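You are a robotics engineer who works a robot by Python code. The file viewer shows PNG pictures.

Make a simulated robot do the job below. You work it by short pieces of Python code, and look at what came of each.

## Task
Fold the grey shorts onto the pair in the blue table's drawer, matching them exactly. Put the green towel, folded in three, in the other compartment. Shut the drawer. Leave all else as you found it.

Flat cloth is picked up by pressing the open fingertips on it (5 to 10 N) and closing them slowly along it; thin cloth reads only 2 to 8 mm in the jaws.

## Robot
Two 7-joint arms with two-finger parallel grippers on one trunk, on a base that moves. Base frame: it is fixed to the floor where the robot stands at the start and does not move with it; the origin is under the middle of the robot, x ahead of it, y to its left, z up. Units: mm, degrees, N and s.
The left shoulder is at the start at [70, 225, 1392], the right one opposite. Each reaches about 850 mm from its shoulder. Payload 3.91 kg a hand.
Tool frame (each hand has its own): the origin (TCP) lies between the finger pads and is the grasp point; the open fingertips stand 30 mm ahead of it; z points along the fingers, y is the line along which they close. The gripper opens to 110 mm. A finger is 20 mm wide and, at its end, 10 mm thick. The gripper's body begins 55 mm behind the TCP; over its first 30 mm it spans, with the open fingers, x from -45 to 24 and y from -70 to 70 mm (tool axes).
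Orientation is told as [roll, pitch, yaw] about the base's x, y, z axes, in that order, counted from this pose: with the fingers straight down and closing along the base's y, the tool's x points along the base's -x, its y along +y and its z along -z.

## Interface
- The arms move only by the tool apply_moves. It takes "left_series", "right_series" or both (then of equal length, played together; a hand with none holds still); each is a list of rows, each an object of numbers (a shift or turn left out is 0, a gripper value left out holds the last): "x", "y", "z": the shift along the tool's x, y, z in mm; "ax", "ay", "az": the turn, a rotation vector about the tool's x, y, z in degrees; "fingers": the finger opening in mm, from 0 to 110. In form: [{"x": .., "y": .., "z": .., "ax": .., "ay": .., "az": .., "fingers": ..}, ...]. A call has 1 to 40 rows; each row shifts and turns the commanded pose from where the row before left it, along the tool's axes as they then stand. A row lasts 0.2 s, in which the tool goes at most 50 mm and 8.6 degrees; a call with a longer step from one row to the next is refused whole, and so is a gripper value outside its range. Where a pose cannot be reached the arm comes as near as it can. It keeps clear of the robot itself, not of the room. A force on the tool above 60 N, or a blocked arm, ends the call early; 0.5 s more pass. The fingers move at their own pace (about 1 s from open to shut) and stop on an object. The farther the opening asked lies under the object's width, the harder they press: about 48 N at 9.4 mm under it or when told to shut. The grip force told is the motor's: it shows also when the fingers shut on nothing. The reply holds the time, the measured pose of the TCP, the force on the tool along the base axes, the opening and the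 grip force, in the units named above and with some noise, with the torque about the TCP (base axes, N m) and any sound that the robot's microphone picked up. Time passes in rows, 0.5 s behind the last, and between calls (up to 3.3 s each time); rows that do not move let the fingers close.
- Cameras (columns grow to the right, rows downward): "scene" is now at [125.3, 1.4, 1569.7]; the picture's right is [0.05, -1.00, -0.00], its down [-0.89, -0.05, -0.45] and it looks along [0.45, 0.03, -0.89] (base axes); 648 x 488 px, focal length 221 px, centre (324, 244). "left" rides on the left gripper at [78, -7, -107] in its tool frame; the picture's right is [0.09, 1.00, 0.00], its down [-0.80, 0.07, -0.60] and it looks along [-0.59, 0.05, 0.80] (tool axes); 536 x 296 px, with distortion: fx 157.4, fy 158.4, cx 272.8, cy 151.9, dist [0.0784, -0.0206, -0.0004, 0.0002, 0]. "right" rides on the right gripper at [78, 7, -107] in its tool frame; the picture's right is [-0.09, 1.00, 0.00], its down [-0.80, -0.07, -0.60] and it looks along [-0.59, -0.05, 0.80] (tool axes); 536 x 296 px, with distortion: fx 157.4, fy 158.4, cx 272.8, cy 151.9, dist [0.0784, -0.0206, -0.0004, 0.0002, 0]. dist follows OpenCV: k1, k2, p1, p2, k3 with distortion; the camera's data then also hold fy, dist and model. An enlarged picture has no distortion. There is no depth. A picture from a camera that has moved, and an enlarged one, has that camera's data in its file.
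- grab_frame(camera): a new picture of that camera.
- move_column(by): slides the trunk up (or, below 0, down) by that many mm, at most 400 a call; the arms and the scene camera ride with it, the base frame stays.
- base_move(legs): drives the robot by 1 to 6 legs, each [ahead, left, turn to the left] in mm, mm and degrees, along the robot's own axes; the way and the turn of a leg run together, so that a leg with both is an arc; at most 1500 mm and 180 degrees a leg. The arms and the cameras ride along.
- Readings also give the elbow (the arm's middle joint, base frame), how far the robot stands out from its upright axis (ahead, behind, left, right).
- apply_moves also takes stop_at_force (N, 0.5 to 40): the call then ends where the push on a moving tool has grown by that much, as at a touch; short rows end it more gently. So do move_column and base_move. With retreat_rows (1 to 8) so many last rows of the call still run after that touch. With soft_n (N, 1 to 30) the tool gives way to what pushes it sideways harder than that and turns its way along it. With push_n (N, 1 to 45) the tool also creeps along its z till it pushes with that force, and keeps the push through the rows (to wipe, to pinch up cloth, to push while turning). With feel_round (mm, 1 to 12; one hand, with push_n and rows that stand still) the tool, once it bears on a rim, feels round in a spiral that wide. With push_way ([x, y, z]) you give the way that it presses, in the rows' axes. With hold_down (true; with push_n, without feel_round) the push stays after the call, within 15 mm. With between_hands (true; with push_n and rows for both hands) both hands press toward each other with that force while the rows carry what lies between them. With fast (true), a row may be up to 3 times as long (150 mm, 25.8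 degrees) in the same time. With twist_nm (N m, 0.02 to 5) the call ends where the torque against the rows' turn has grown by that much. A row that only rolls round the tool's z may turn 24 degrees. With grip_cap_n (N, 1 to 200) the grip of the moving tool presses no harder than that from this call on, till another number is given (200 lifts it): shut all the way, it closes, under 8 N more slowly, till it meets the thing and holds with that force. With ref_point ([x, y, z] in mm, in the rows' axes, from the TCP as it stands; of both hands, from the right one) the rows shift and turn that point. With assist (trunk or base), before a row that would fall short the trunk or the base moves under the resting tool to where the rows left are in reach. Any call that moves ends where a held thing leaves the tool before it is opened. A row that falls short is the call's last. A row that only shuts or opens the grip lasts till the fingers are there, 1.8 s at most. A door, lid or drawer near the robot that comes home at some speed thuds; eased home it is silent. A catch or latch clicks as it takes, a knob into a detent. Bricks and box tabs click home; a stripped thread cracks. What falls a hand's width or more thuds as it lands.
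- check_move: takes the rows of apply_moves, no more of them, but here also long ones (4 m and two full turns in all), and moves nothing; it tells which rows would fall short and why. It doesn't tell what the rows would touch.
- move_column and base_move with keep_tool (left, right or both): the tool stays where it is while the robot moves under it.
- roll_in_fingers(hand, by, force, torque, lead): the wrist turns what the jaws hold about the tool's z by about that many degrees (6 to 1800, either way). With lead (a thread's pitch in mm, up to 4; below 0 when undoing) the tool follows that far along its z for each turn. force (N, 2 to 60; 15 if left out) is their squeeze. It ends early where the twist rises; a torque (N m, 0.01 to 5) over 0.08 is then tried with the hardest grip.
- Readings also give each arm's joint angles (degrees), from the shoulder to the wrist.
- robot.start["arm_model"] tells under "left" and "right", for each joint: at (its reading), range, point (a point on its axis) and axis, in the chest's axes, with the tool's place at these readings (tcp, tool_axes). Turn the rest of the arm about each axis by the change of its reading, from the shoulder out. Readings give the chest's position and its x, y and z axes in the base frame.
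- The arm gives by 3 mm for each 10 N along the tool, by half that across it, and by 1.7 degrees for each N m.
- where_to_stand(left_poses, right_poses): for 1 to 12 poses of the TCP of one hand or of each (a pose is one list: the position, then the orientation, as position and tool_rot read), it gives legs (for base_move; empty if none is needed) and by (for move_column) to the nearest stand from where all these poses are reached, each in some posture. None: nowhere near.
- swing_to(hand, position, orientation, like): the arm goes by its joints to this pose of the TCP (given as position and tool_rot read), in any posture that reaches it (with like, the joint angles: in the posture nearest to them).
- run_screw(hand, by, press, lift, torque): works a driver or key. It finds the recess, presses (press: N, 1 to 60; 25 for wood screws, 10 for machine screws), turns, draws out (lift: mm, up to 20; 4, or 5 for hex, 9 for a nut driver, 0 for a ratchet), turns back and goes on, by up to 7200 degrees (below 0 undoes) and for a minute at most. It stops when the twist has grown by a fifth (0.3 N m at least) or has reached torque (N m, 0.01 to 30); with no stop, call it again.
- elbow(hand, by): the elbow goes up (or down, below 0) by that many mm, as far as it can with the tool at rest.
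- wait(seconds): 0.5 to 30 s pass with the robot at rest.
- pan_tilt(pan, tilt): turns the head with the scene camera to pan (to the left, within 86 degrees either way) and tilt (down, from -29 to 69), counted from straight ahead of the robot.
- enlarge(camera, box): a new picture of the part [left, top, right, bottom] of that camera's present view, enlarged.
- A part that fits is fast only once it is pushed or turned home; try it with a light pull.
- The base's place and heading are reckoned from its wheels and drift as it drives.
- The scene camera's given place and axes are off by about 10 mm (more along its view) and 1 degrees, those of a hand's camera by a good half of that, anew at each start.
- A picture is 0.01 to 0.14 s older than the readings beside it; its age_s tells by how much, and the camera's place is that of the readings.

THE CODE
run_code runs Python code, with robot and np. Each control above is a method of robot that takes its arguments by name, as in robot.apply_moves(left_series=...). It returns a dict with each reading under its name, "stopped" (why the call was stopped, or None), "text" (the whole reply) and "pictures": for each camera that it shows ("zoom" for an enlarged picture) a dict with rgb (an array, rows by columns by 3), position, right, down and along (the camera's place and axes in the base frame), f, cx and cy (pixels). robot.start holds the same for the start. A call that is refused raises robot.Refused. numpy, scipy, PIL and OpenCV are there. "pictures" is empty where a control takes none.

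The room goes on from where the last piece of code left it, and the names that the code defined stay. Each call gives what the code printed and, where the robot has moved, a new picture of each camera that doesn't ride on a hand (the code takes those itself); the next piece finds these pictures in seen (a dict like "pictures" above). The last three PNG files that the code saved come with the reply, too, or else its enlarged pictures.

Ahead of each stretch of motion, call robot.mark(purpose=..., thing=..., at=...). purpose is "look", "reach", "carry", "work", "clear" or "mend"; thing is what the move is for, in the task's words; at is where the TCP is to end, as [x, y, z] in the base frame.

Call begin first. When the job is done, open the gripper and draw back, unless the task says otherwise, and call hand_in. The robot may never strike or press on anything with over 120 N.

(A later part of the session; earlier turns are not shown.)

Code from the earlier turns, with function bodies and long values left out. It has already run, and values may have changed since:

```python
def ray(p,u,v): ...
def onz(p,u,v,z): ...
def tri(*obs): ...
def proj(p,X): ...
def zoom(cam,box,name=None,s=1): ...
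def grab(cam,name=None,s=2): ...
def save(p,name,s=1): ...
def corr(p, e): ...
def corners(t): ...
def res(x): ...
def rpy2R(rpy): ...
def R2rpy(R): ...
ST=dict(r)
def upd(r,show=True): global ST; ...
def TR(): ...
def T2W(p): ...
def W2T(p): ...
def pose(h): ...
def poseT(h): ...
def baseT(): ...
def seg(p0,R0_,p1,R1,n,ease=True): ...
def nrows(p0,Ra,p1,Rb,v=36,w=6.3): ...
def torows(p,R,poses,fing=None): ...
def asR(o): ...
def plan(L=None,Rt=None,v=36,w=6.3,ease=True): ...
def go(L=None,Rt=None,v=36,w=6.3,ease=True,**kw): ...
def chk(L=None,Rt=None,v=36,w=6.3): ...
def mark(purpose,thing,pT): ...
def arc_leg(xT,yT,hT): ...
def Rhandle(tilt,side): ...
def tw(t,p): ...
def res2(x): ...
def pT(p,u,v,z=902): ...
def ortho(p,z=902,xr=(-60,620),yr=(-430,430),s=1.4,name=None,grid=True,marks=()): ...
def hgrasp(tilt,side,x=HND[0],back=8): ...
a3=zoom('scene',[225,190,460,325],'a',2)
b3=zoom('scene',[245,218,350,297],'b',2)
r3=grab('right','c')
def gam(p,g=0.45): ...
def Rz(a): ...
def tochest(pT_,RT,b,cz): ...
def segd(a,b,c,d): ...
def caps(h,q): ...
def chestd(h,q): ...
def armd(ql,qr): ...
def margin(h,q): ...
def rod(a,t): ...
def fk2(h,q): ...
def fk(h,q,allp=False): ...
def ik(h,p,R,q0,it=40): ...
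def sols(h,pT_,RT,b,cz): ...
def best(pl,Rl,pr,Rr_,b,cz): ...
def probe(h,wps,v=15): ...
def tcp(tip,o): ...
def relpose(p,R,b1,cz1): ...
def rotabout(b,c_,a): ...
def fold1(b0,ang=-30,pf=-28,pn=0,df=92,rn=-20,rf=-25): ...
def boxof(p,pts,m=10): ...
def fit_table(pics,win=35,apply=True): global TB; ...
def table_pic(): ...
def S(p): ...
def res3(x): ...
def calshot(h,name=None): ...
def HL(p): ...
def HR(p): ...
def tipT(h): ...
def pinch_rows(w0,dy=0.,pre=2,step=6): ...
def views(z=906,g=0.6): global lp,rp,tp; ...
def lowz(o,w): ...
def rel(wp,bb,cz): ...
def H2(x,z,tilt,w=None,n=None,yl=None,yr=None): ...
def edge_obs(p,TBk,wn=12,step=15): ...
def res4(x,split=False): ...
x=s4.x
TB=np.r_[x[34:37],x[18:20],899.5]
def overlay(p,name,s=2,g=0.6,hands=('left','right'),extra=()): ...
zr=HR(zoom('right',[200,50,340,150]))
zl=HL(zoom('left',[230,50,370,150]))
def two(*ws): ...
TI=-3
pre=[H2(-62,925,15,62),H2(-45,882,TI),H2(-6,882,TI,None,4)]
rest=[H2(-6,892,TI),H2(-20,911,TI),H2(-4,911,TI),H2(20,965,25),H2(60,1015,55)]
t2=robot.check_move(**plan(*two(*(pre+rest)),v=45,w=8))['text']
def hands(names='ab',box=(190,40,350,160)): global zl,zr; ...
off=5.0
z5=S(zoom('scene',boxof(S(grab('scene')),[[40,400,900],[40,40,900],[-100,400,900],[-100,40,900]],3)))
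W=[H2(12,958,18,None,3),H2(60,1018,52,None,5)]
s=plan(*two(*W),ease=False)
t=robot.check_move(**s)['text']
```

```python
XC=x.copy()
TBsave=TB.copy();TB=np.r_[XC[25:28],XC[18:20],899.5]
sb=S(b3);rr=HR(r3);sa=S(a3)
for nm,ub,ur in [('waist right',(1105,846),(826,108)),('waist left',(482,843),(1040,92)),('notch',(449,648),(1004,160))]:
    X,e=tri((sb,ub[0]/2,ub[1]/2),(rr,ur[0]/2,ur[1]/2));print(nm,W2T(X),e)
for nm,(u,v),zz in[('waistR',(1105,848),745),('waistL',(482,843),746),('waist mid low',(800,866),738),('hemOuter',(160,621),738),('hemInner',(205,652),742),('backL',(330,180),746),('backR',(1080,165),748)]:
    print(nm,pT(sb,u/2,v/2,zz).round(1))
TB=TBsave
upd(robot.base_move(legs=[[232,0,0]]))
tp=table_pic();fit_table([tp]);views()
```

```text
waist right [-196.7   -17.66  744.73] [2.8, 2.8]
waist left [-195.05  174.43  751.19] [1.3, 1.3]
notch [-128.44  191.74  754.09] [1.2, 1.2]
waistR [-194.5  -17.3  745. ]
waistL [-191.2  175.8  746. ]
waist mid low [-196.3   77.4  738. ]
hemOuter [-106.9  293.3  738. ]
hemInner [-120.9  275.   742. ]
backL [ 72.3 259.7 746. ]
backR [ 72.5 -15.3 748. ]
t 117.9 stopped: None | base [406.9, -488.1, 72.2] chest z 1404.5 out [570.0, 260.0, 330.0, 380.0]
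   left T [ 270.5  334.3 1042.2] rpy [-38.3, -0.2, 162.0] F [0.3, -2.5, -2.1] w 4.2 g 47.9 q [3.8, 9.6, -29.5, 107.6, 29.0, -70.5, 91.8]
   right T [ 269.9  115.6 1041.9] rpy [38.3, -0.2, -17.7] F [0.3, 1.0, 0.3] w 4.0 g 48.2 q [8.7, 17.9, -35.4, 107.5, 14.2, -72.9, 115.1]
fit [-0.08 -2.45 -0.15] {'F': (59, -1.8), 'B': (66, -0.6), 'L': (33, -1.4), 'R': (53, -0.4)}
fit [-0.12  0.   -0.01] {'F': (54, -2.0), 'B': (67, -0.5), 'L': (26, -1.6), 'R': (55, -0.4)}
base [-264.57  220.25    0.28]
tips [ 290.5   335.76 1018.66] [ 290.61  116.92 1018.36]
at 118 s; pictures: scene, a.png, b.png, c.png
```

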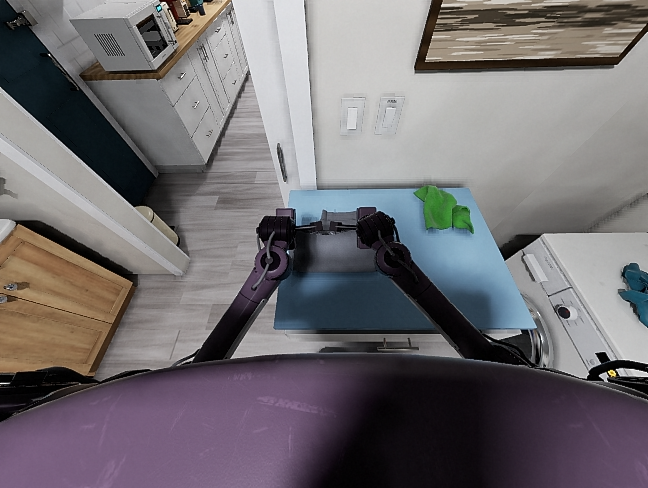

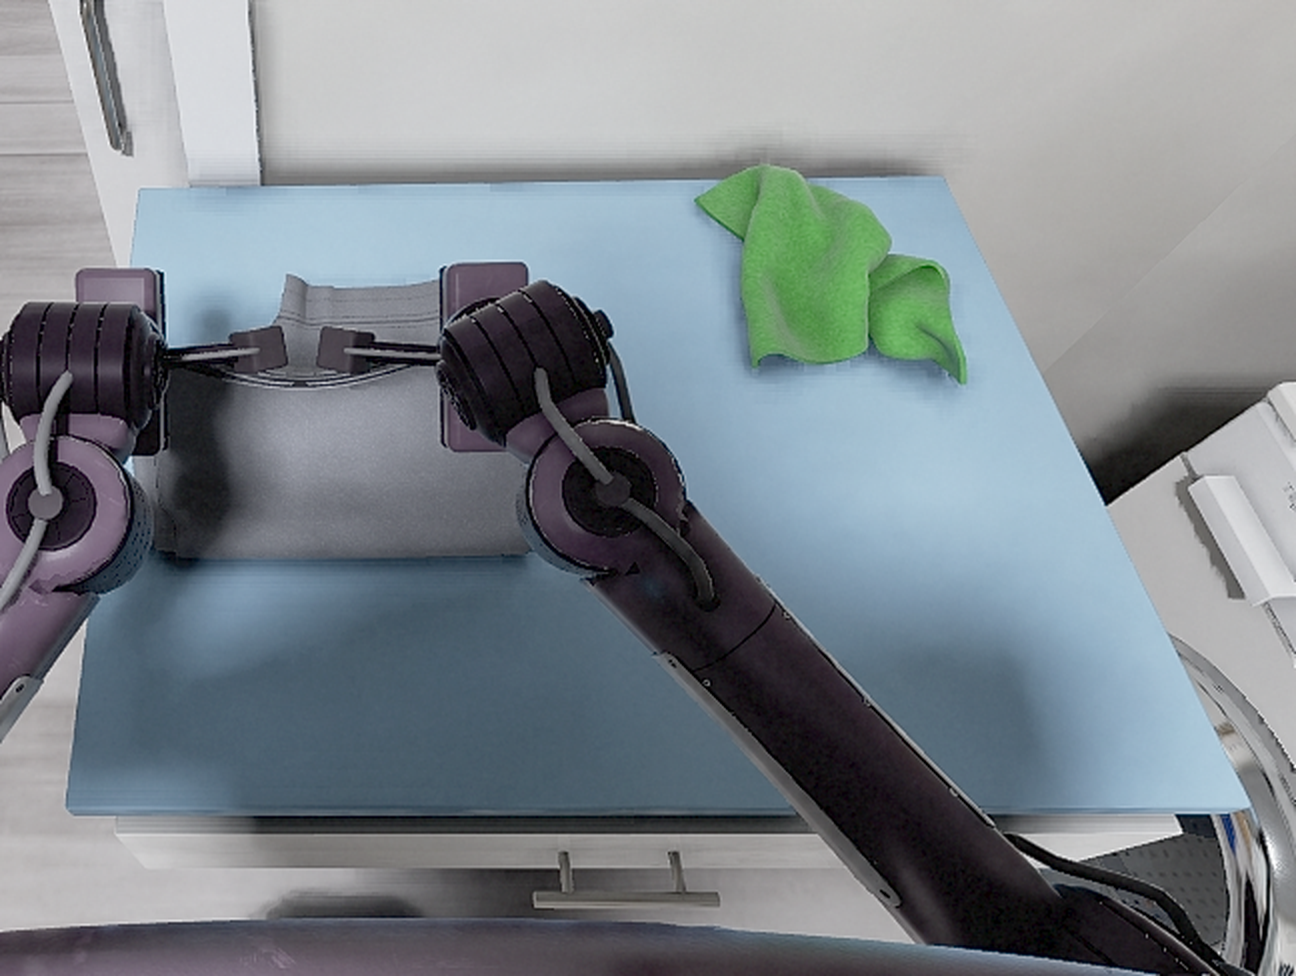

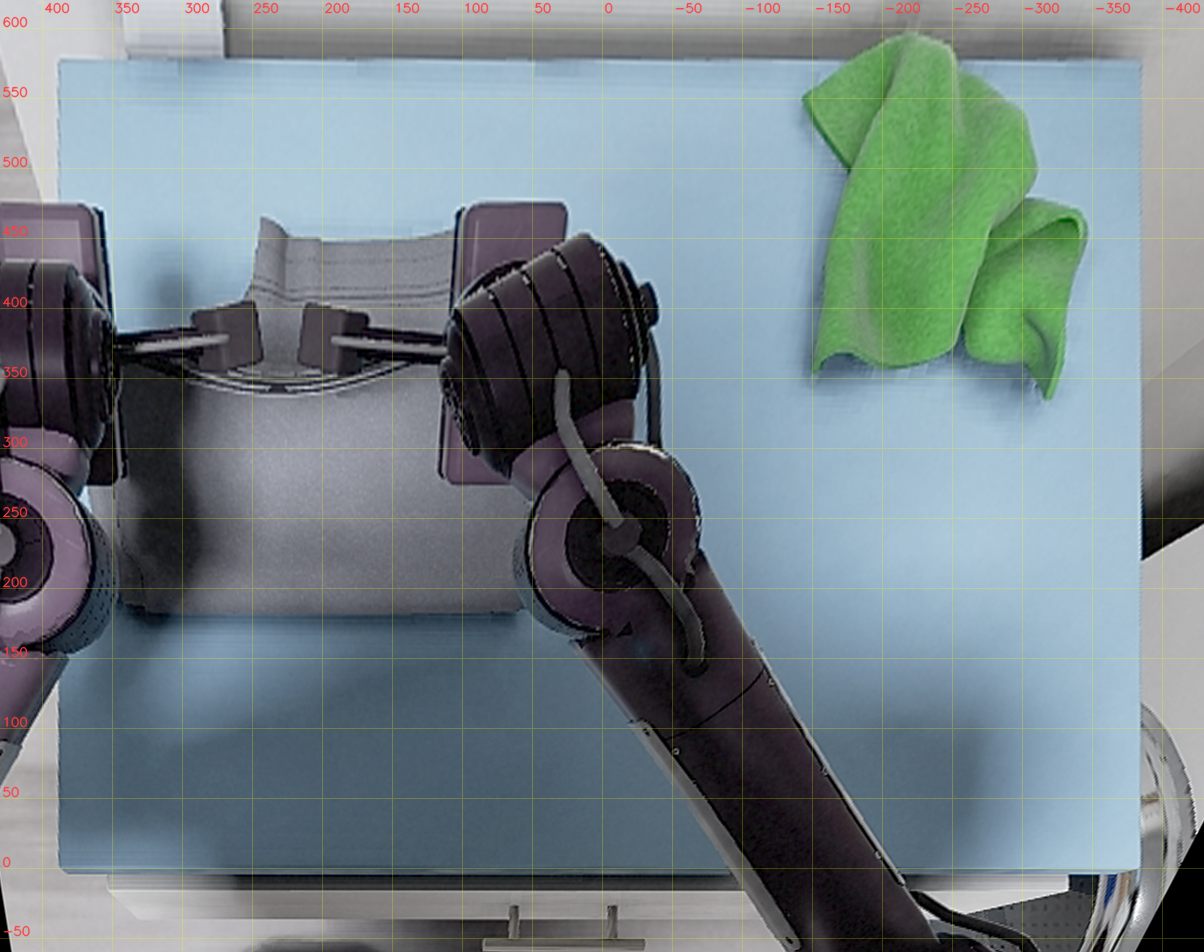

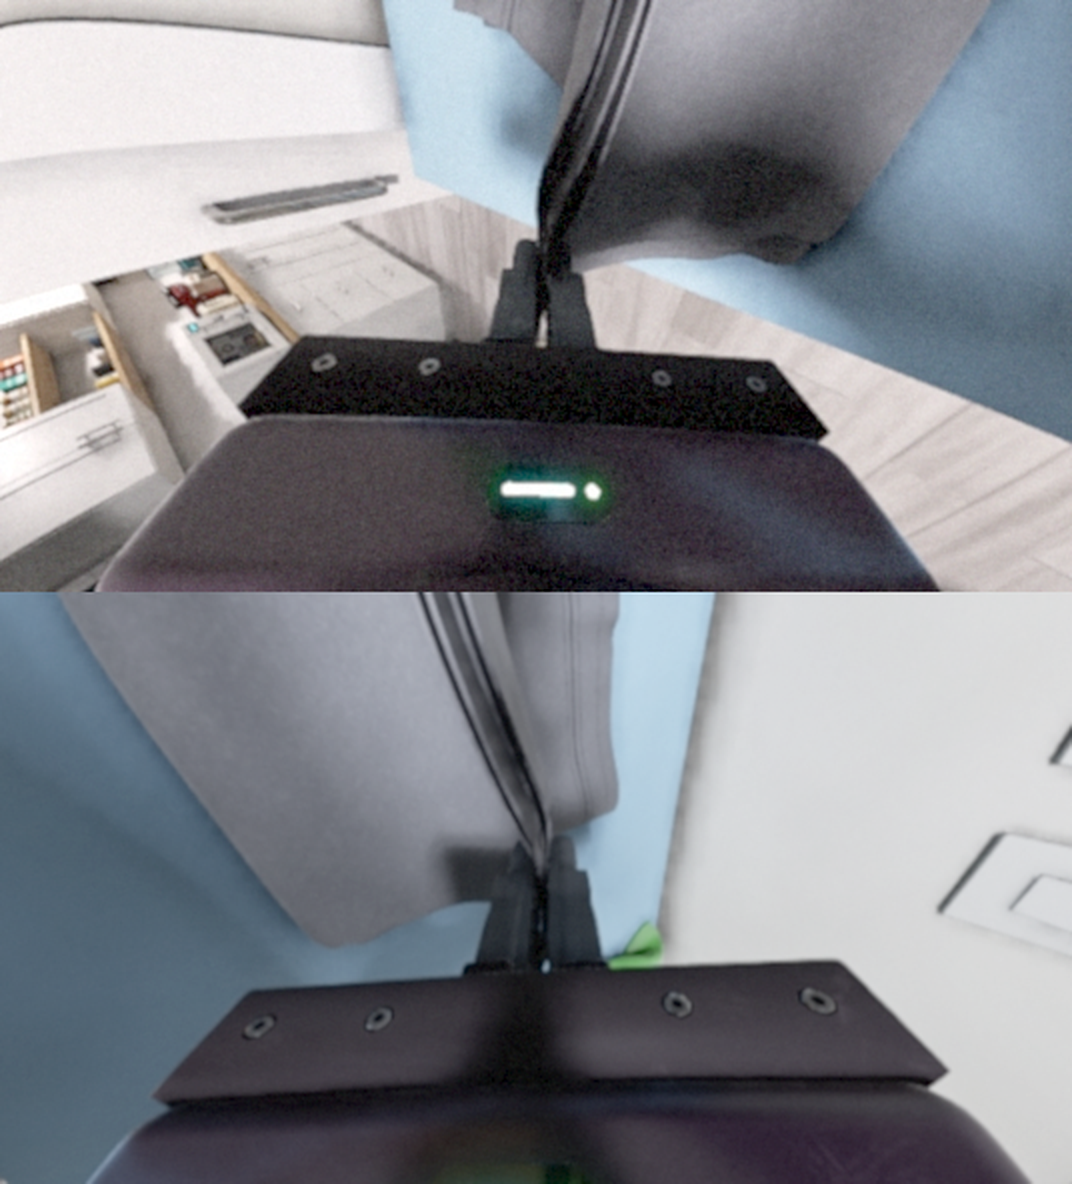

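```python
YL,YR=332,107
W=[H2(320,978,76,None,4),H2(338,922,103,None,5),H2(340,922,103,40,2),H2(372,922,100,None,4),H2(385,965,92,None,3)]
s=plan(*two(*W),ease=False);t=robot.check_move(**s)['text'];print(t)
if 'short' not in t:
    go(*two(*W[:2]),ease=False);mark('clear','grey shorts',W[-1][0][0]);go(*two(*W[2:]),ease=False);views()
```

```text
left hand would fall short: row 14, 15 (row 14: the arm is stretched; short by 7.0 mm and 1.0 degrees; another posture of the arm reaches the last pose; with assist the robot looks for a place from which the rows are in reach)
right hand would fall short: row 14, 15 (row 14: the arm is stretched; short by 6.0 mm and 0.0 degrees; another posture of the arm reaches the last pose; with assist the robot looks for a place from which the rows are in reach)
at 118 s; pictures: scene
```

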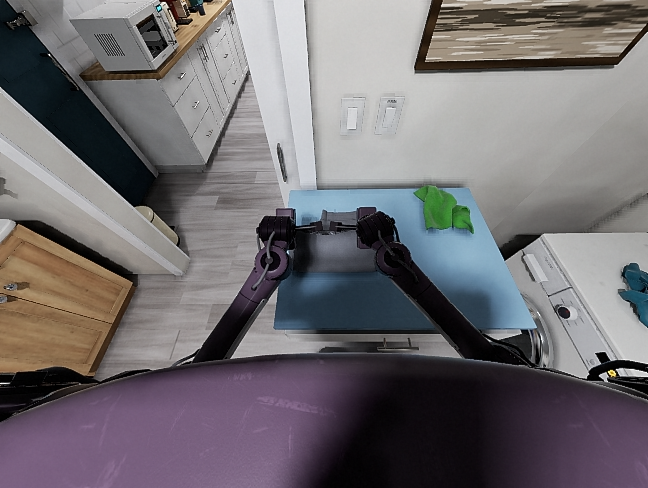

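```python
W=[H2(320,978,74,None,4),H2(338,922,98,None,5),H2(340,922,98,40,2),H2(372,922,90,None,4),H2(380,965,82,None,3)]
s=plan(*two(*W),ease=False);t=robot.check_move(**s)['text'];print(t)
if 'short' not in t:
    go(*two(*W[:2]),ease=False);mark('clear','grey shorts',W[-1][0][0]);go(*two(*W[2:]),ease=False);views()
```

```text
every row is in reach
t 120.3 stopped: None | base [406.9, -488.1, 72.2] chest z 1404.5 out [680.0, 260.0, 290.0, 290.0]
   left T [341.7 331.  952. ] rpy [7.8, 0.2, 161.9] F [0.9, -0.6, 0.5] w 4.2 g 47.8 q [41.3, -9.5, -8.8, 42.6, 16.5, -92.3, 86.3]
   right T [342.2 107.6 952.1] rpy [-8.0, 0.1, -18.1] F [1.6, -0.6, -0.1] w 4.0 g 48.2 q [40.8, -8.3, -7.3, 43.7, 1.3, -92.8, 99.9]
   >> left joints allow a turn about the tool's z of: [320.0, -120.0]
   >> right joints allow a turn about the tool's z of: [120.0, -320.0]
t 122.7 stopped: None | base [406.9, -488.1, 72.2] chest z 1404.5 out [690.0, 260.0, 290.0, 290.0]
   left T [376.1 333.  994.1] rpy [-7.6, 0.0, 162.0] F [-0.2, -1.7, -0.9] w 40.1 g 0.0 q [36.2, -8.0, -12.2, 57.6, 19.5, -86.7, 85.0]
   right T [375.4 106.4 993.7] rpy [8.0, 0.0, -18.1] F [2.5, 0.3, 0.3] w 40.1 g 0.1 q [35.1, -6.1, -11.5, 59.7, 3.6, -87.1, 99.7]
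   >> left joints allow a turn about the tool's z of: [360.0, -70.0]
   >> right joints allow a turn about the tool's z of: [110.0, -360.0]
tips [380.06 332.96 964.36] [379.53 106.44 963.99]
at 123 s; pictures: scene, a.png, b.png, c.png
```

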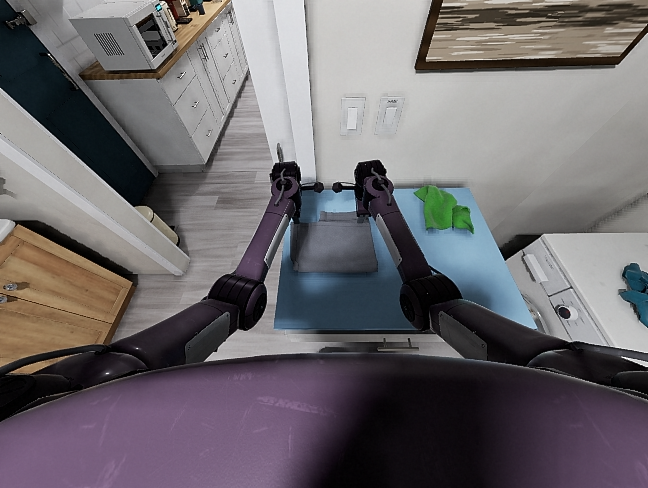

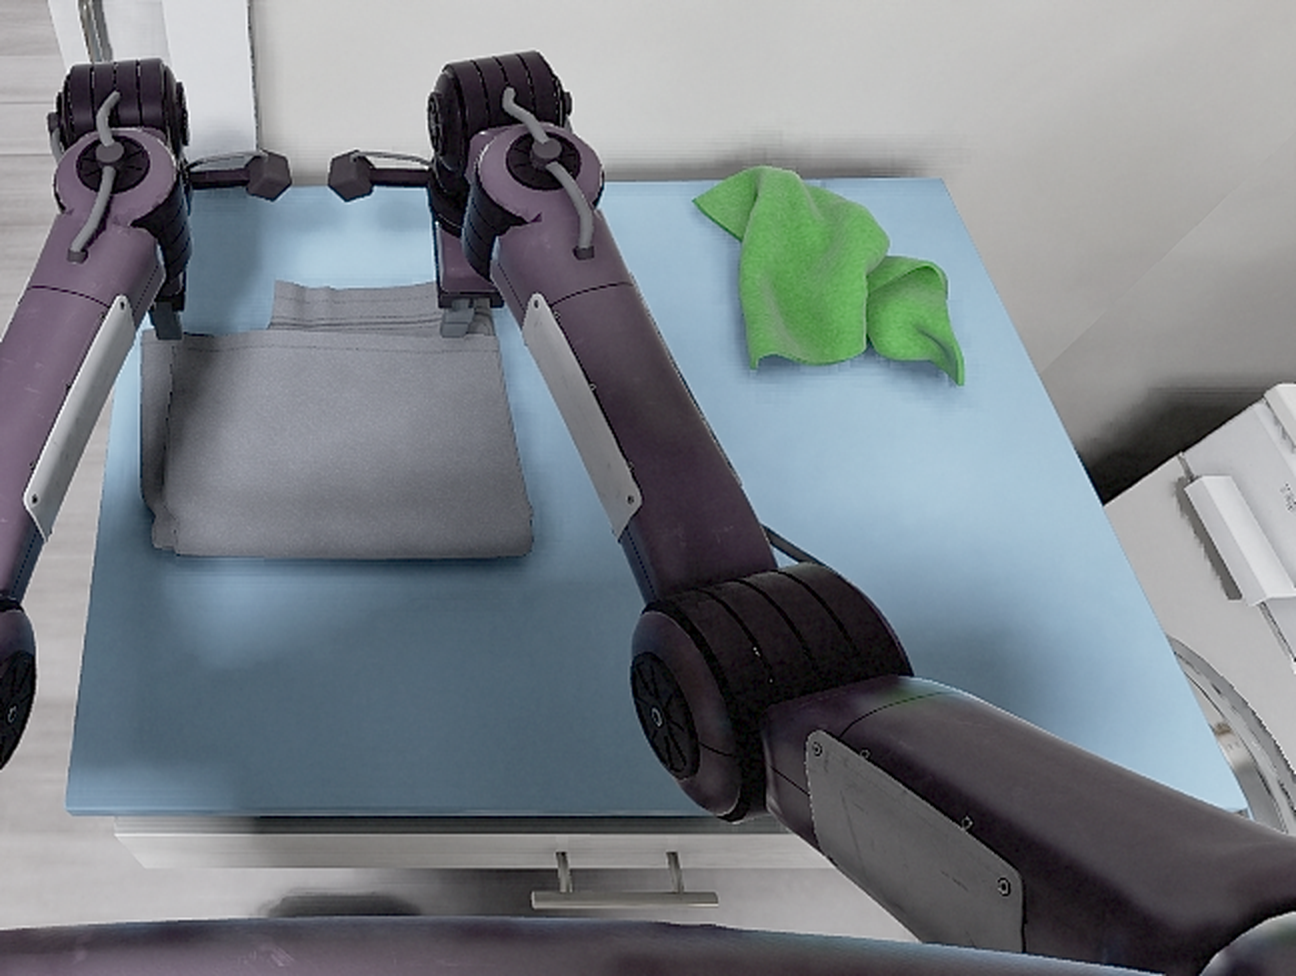

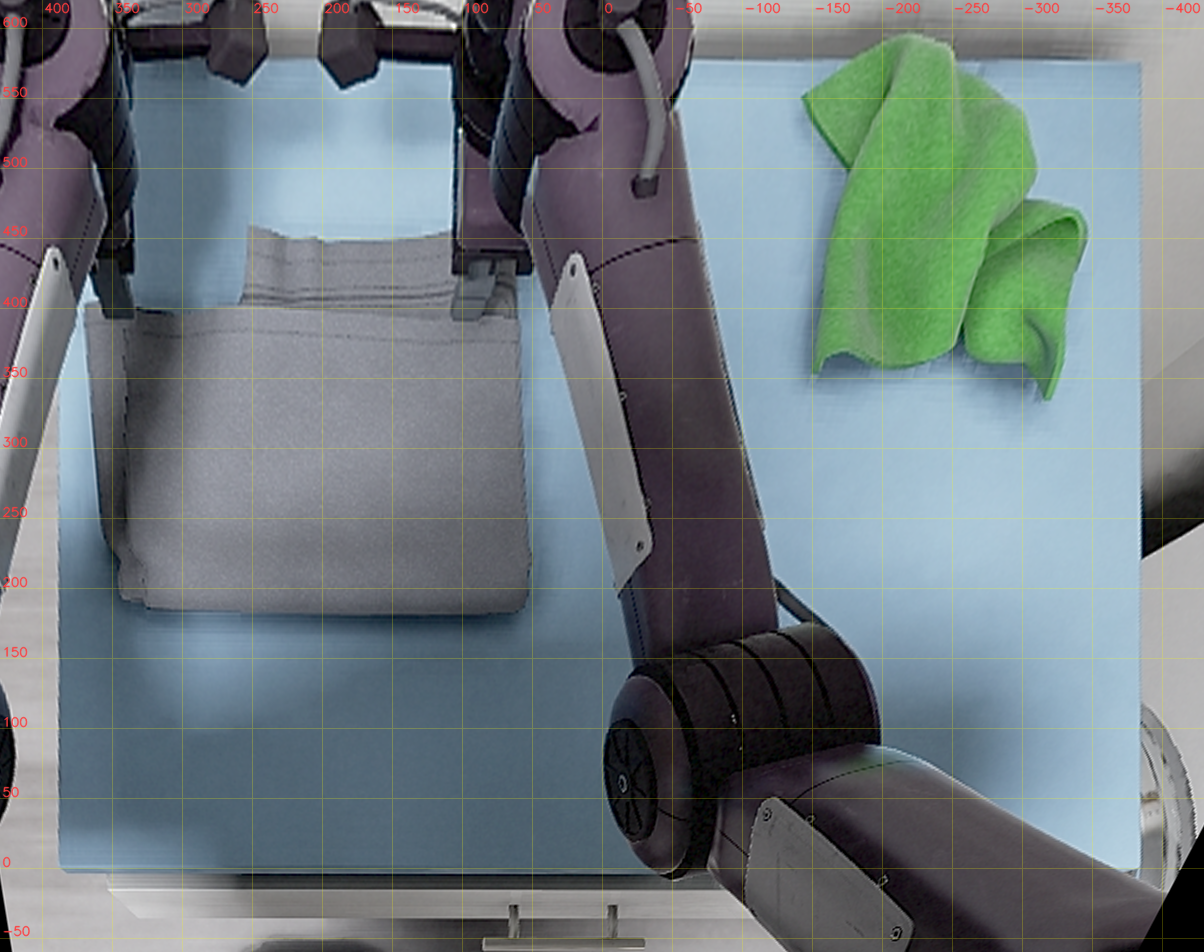

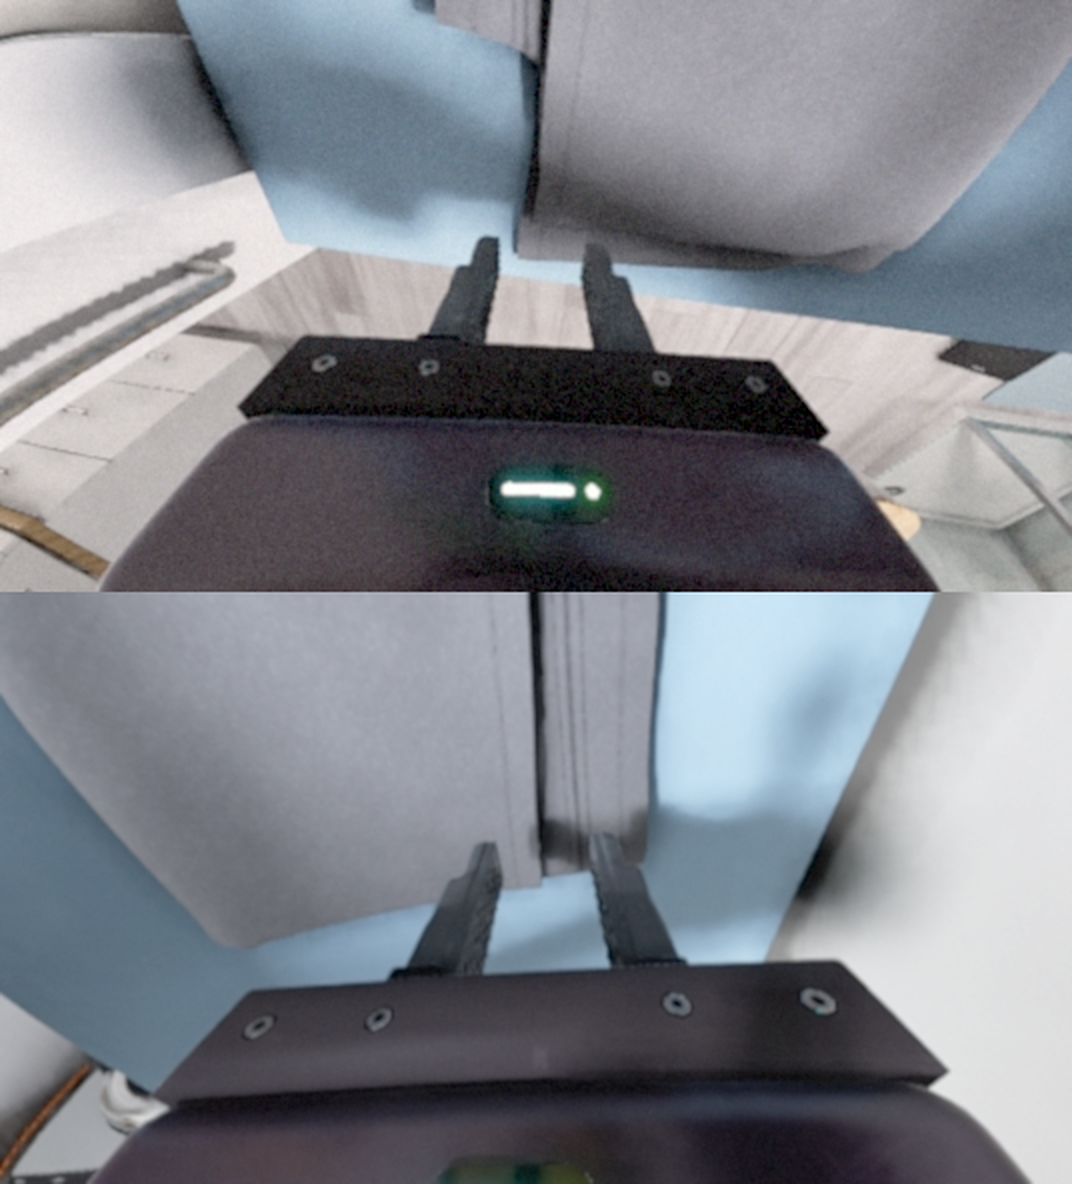

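```python
YL,YR=318,92
W=[H2(262,945,88,None,5),H2(250,916,90,None,3)]
s=plan(*two(*W));t=robot.check_move(**s)['text'];print(t)
if 'short' not in t:
    mark('work','grey shorts, slid to the table edge',[35,243,940])
    upd(robot.apply_moves(**s),False)
    upd(robot.apply_moves(left_series=[{}]*5,right_series=[{}]*5,push_n=7));views(z=912)
```

```text
every row is in reach
t 125.9 stopped: None | base [406.9, -488.1, 72.2] chest z 1404.7 out [570.0, 260.0, 280.0, 280.0]
   left T [249.8 317.4 937.5] rpy [-0.3, -0.2, 161.8] F [0.2, -0.2, 6.7] w 40.1 g 0.1 q [16.3, -4.1, -21.0, 77.3, 25.6, -94.0, 85.4]
   right T [250.   91.6 939.3] rpy [0.1, -0.2, -18.1] F [0.1, 0.2, 5.3] w 39.9 g 0.0 q [14.0, -2.7, -13.8, 80.8, 6.2, -94.8, 98.1]
   >> left joints allow a turn about the tool's z of: [350.0, -80.0]
   >> right joints allow a turn about the tool's z of: [140.0, -130.0]
tips [249.94 317.49 907.5 ] [250.02  91.49 909.3 ]
at 126 s; pictures: scene, a.png, b.png, c.png
```

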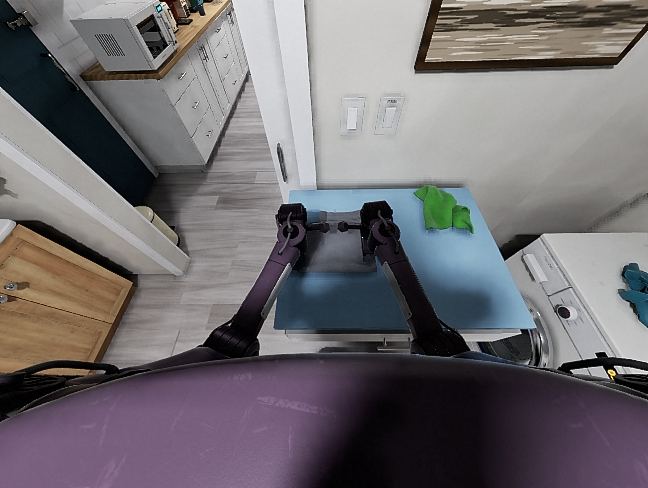

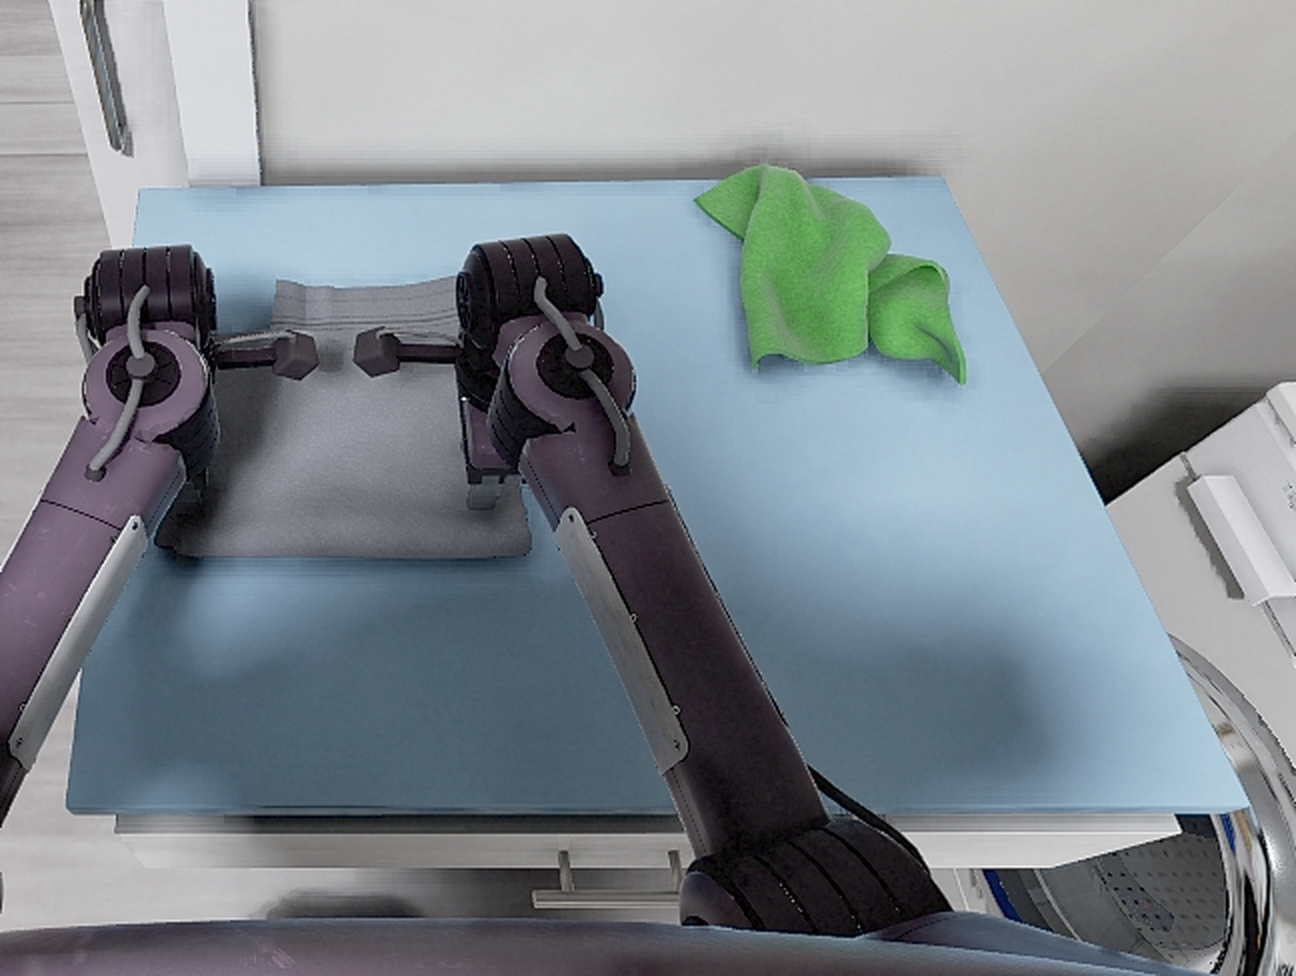

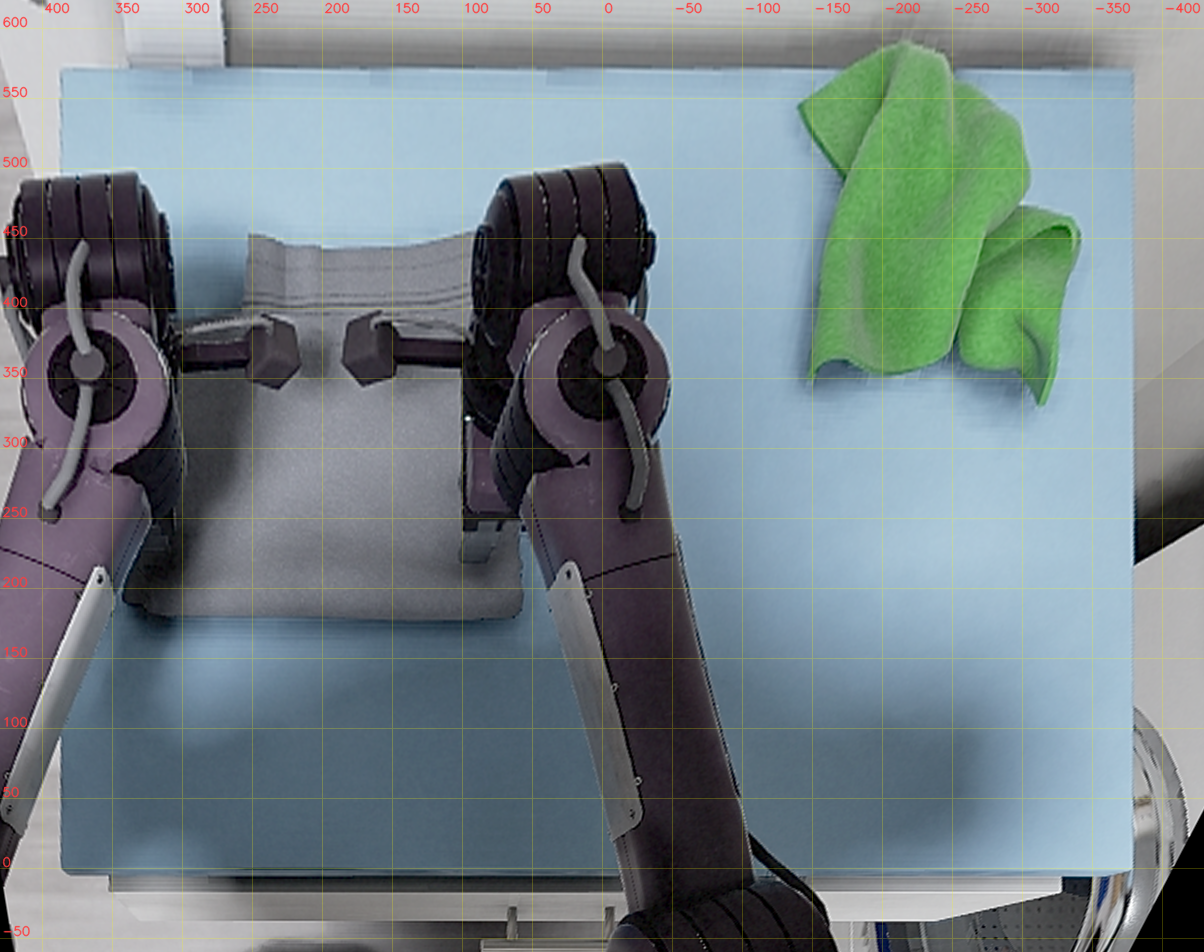

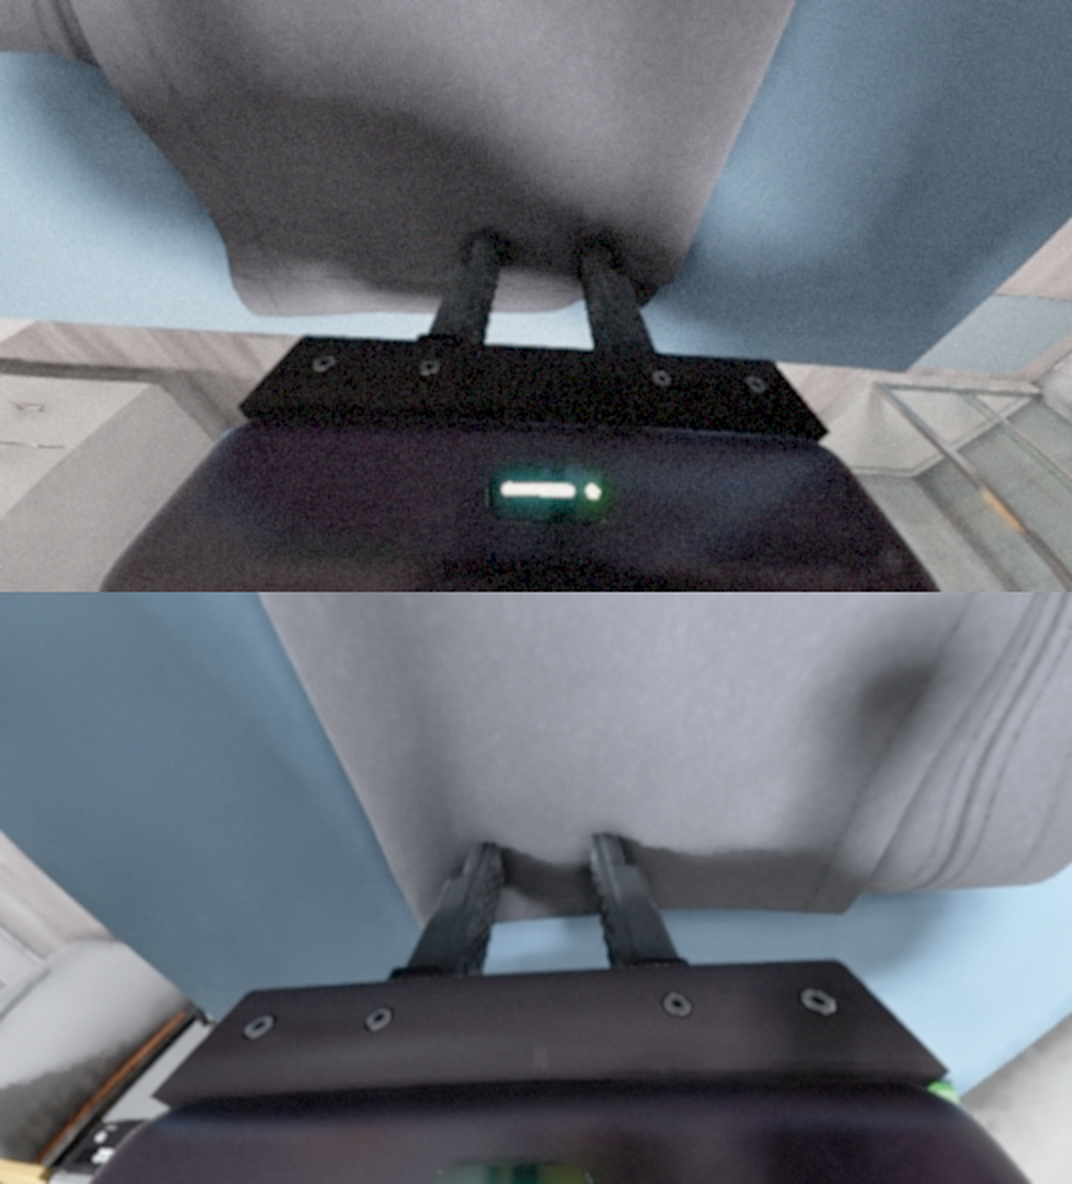

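```python
b=baseT()
upd(robot.base_move(legs=[arc_leg(b[0]-214,b[1]-74,b[2])]))
tp=table_pic();fit_table([tp]);views(z=908)
```

```text
t 127.9 stopped: None | base [412.7, -715.9, 72.0] chest z 1404.5 out [570.0, 260.0, 280.0, 280.0]
   left T [ 37.4 244.2 937.3] rpy [-0.3, -0.2, 161.7] F [-0.6, 0.4, 5.6] w 40.1 g 0.0 q [16.3, -4.2, -20.9, 77.2, 25.6, -94.0, 85.4]
   right T [ 37.2  18.7 939.4] rpy [0.1, -0.1, -18.1] F [1.0, 1.0, 3.9] w 39.9 g 0.0 q [14.1, -2.8, -13.8, 80.7, 6.1, -94.8, 98.0]
fit [-0.11  3.35 -0.  ] {'F': (26, -1.9), 'B': (65, -0.6), 'L': (45, -0.1), 'R': (54, -0.4)}
fit [ 0.04  0.02 -0.  ] {'F': (25, -2.0), 'B': (65, -0.5), 'L': (51, 0.0), 'R': (55, -0.5)}
base [-482.5   142.88    0.09]
tips [ 34.39 243.15 907.3 ] [ 34.05  17.58 909.4 ]
at 128 s; pictures: scene, a.png, b.png, c.png
```

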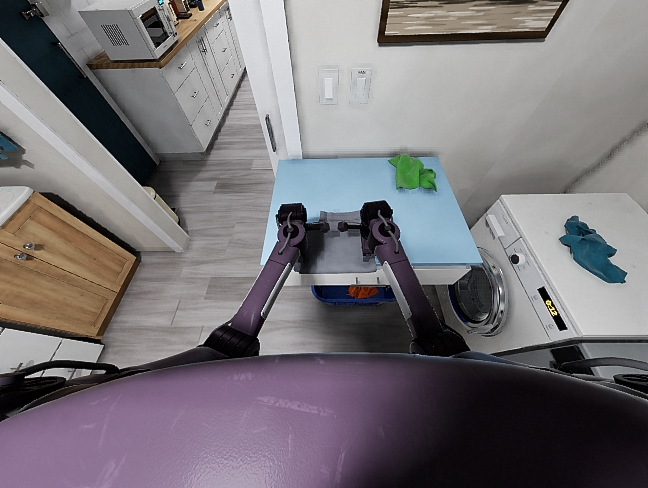

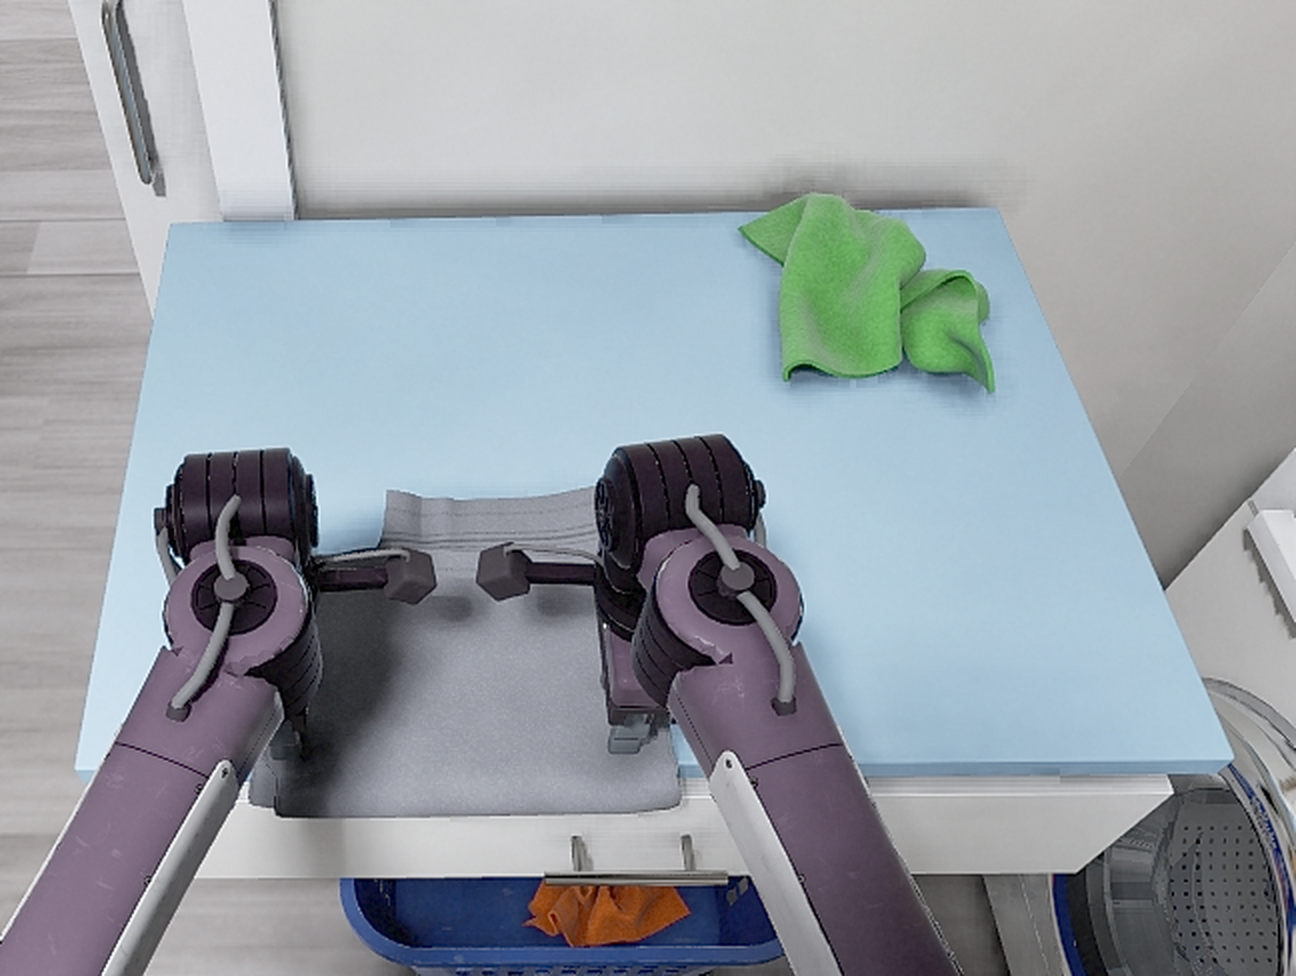

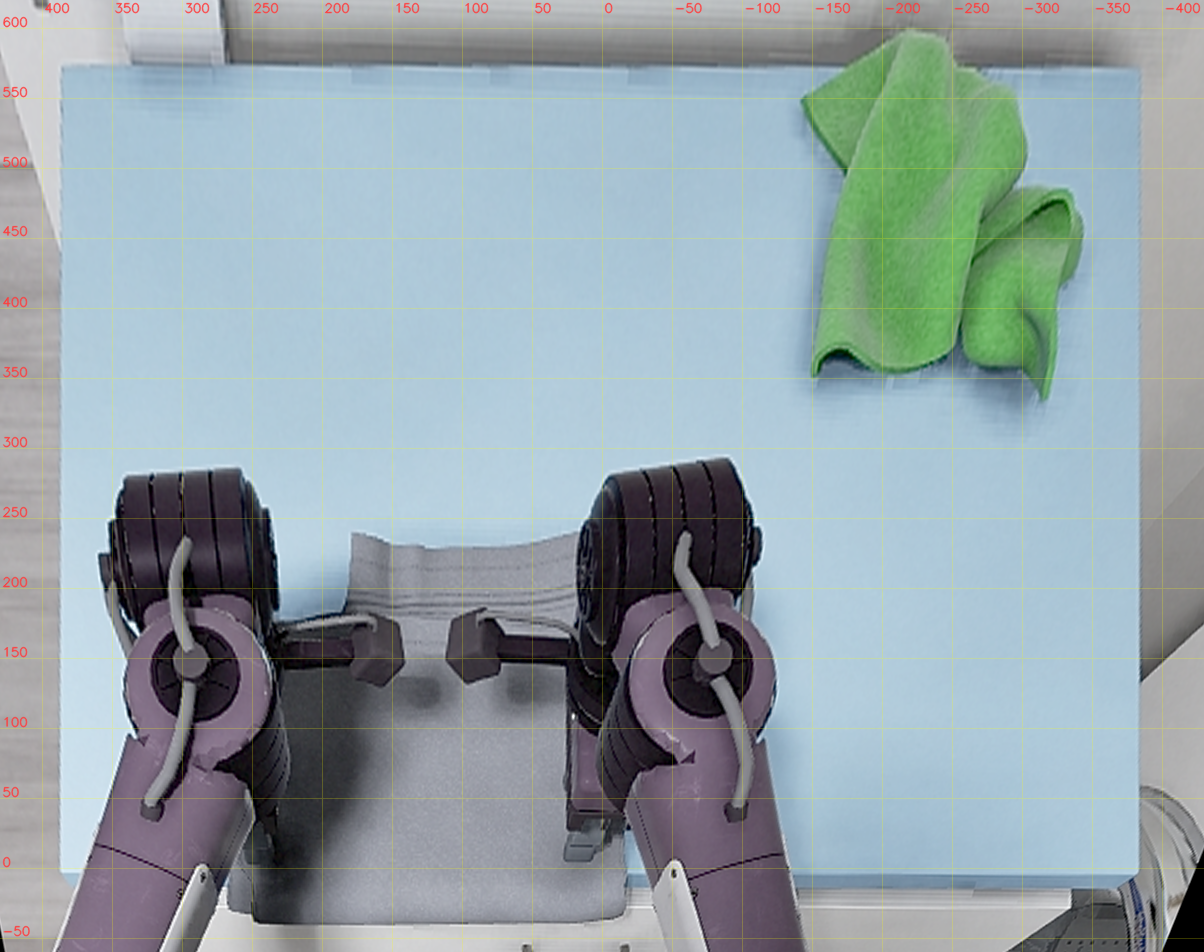

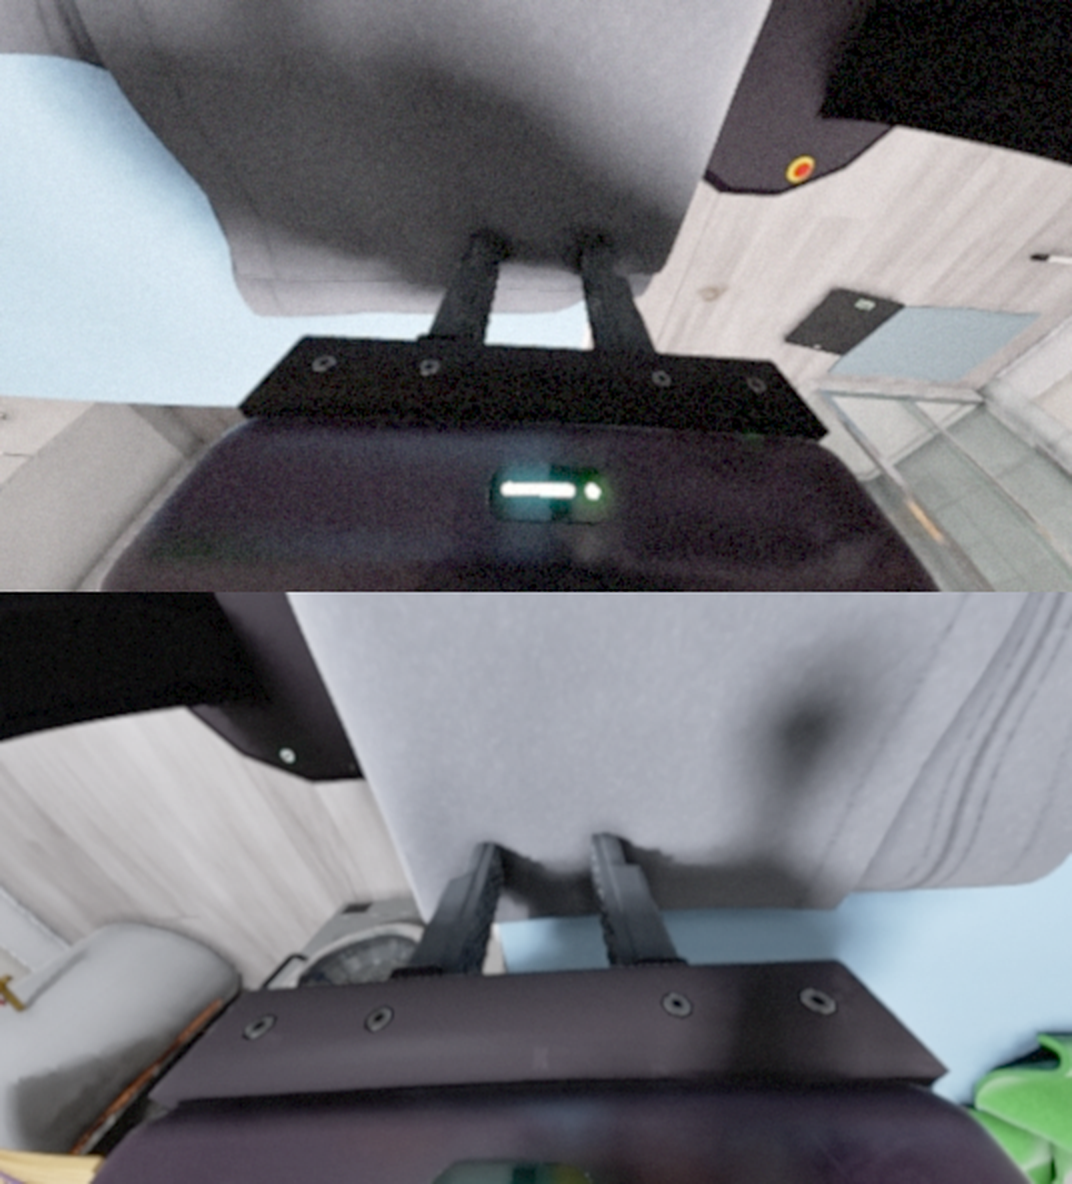

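```python
h1,h2=pT(tp,546/2,877/2,807),pT(tp,727/2,878/2,807);print(h1,h2)
hx=(h1[0]+h2[0])/2;hy=(h1[1]+h2[1])/2
Rh=Rhandle(30,1);ph=np.array([hx,hy-8,806.5])-Rh[:,2]*11
pL,RL=poseT('left');pR,RR=poseT('right')
L=[(pL+[0,0,45],None,None,2),tcp([10,255,985],Rhandle(62,-1))+(60,),tcp([10,255,1000],Rhandle(45,-1))+(None,)]
Rr_=[(pR+[0,0,45],None,None,2),(np.array([-105,5,945]),Rhandle(58,1),46),(ph-Rh[:,2]*45,Rh,None)]
s=plan(L,Rr_,w=7);t=robot.check_move(**plan(L,Rr_+[(ph,Rh,None),(ph-[130,0,0],Rh,None)]))['text'];print(t)
if 'short' not in t:
    mark('reach','drawer handle',ph)
    upd(robot.apply_moves(**s))
    rp=HR(grab('right'));overlay(rp,'a',hands=('right',),extra=[[[hx,hy+65,806.5],[hx,hy-65,806.5]]])
    z5=S(zoom('scene',boxof(S(grab('scene')),[[40,300,900],[40,-100,900],[-150,300,800],[-150,-100,800]],3)));overlay(z5,'b')
```

```text
[-41.67  64.87 807.  ] [-43.58 -65.11 807.  ]
every row is in reach
t 130.9 stopped: None | base [412.7, -716.3, 72.0] chest z 1404.2 out [520.0, 260.0, 390.0, 410.0]
   left T [ -11.5  255.2 1021. ] rpy [-44.9, 0.1, 161.9] F [-1.7, -1.0, -0.3] w 60.0 g 0.1 q [-5.7, 19.7, -40.3, 115.7, 40.2, -58.5, 94.4]
   right T [-91.3  -8.2 834.8] rpy [59.9, 0.1, -18.2] F [1.1, 0.2, -0.2] w 46.0 g 0.0 q [-15.3, 23.7, -48.4, 84.7, 41.8, -9.5, 118.2]
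   >> left joints allow a turn about the tool's z of: [360.0, -70.0]
   >> right joints allow a turn about the tool's z of: [90.0, -340.0]
at 131 s; pictures: scene, a.png, b.png
```

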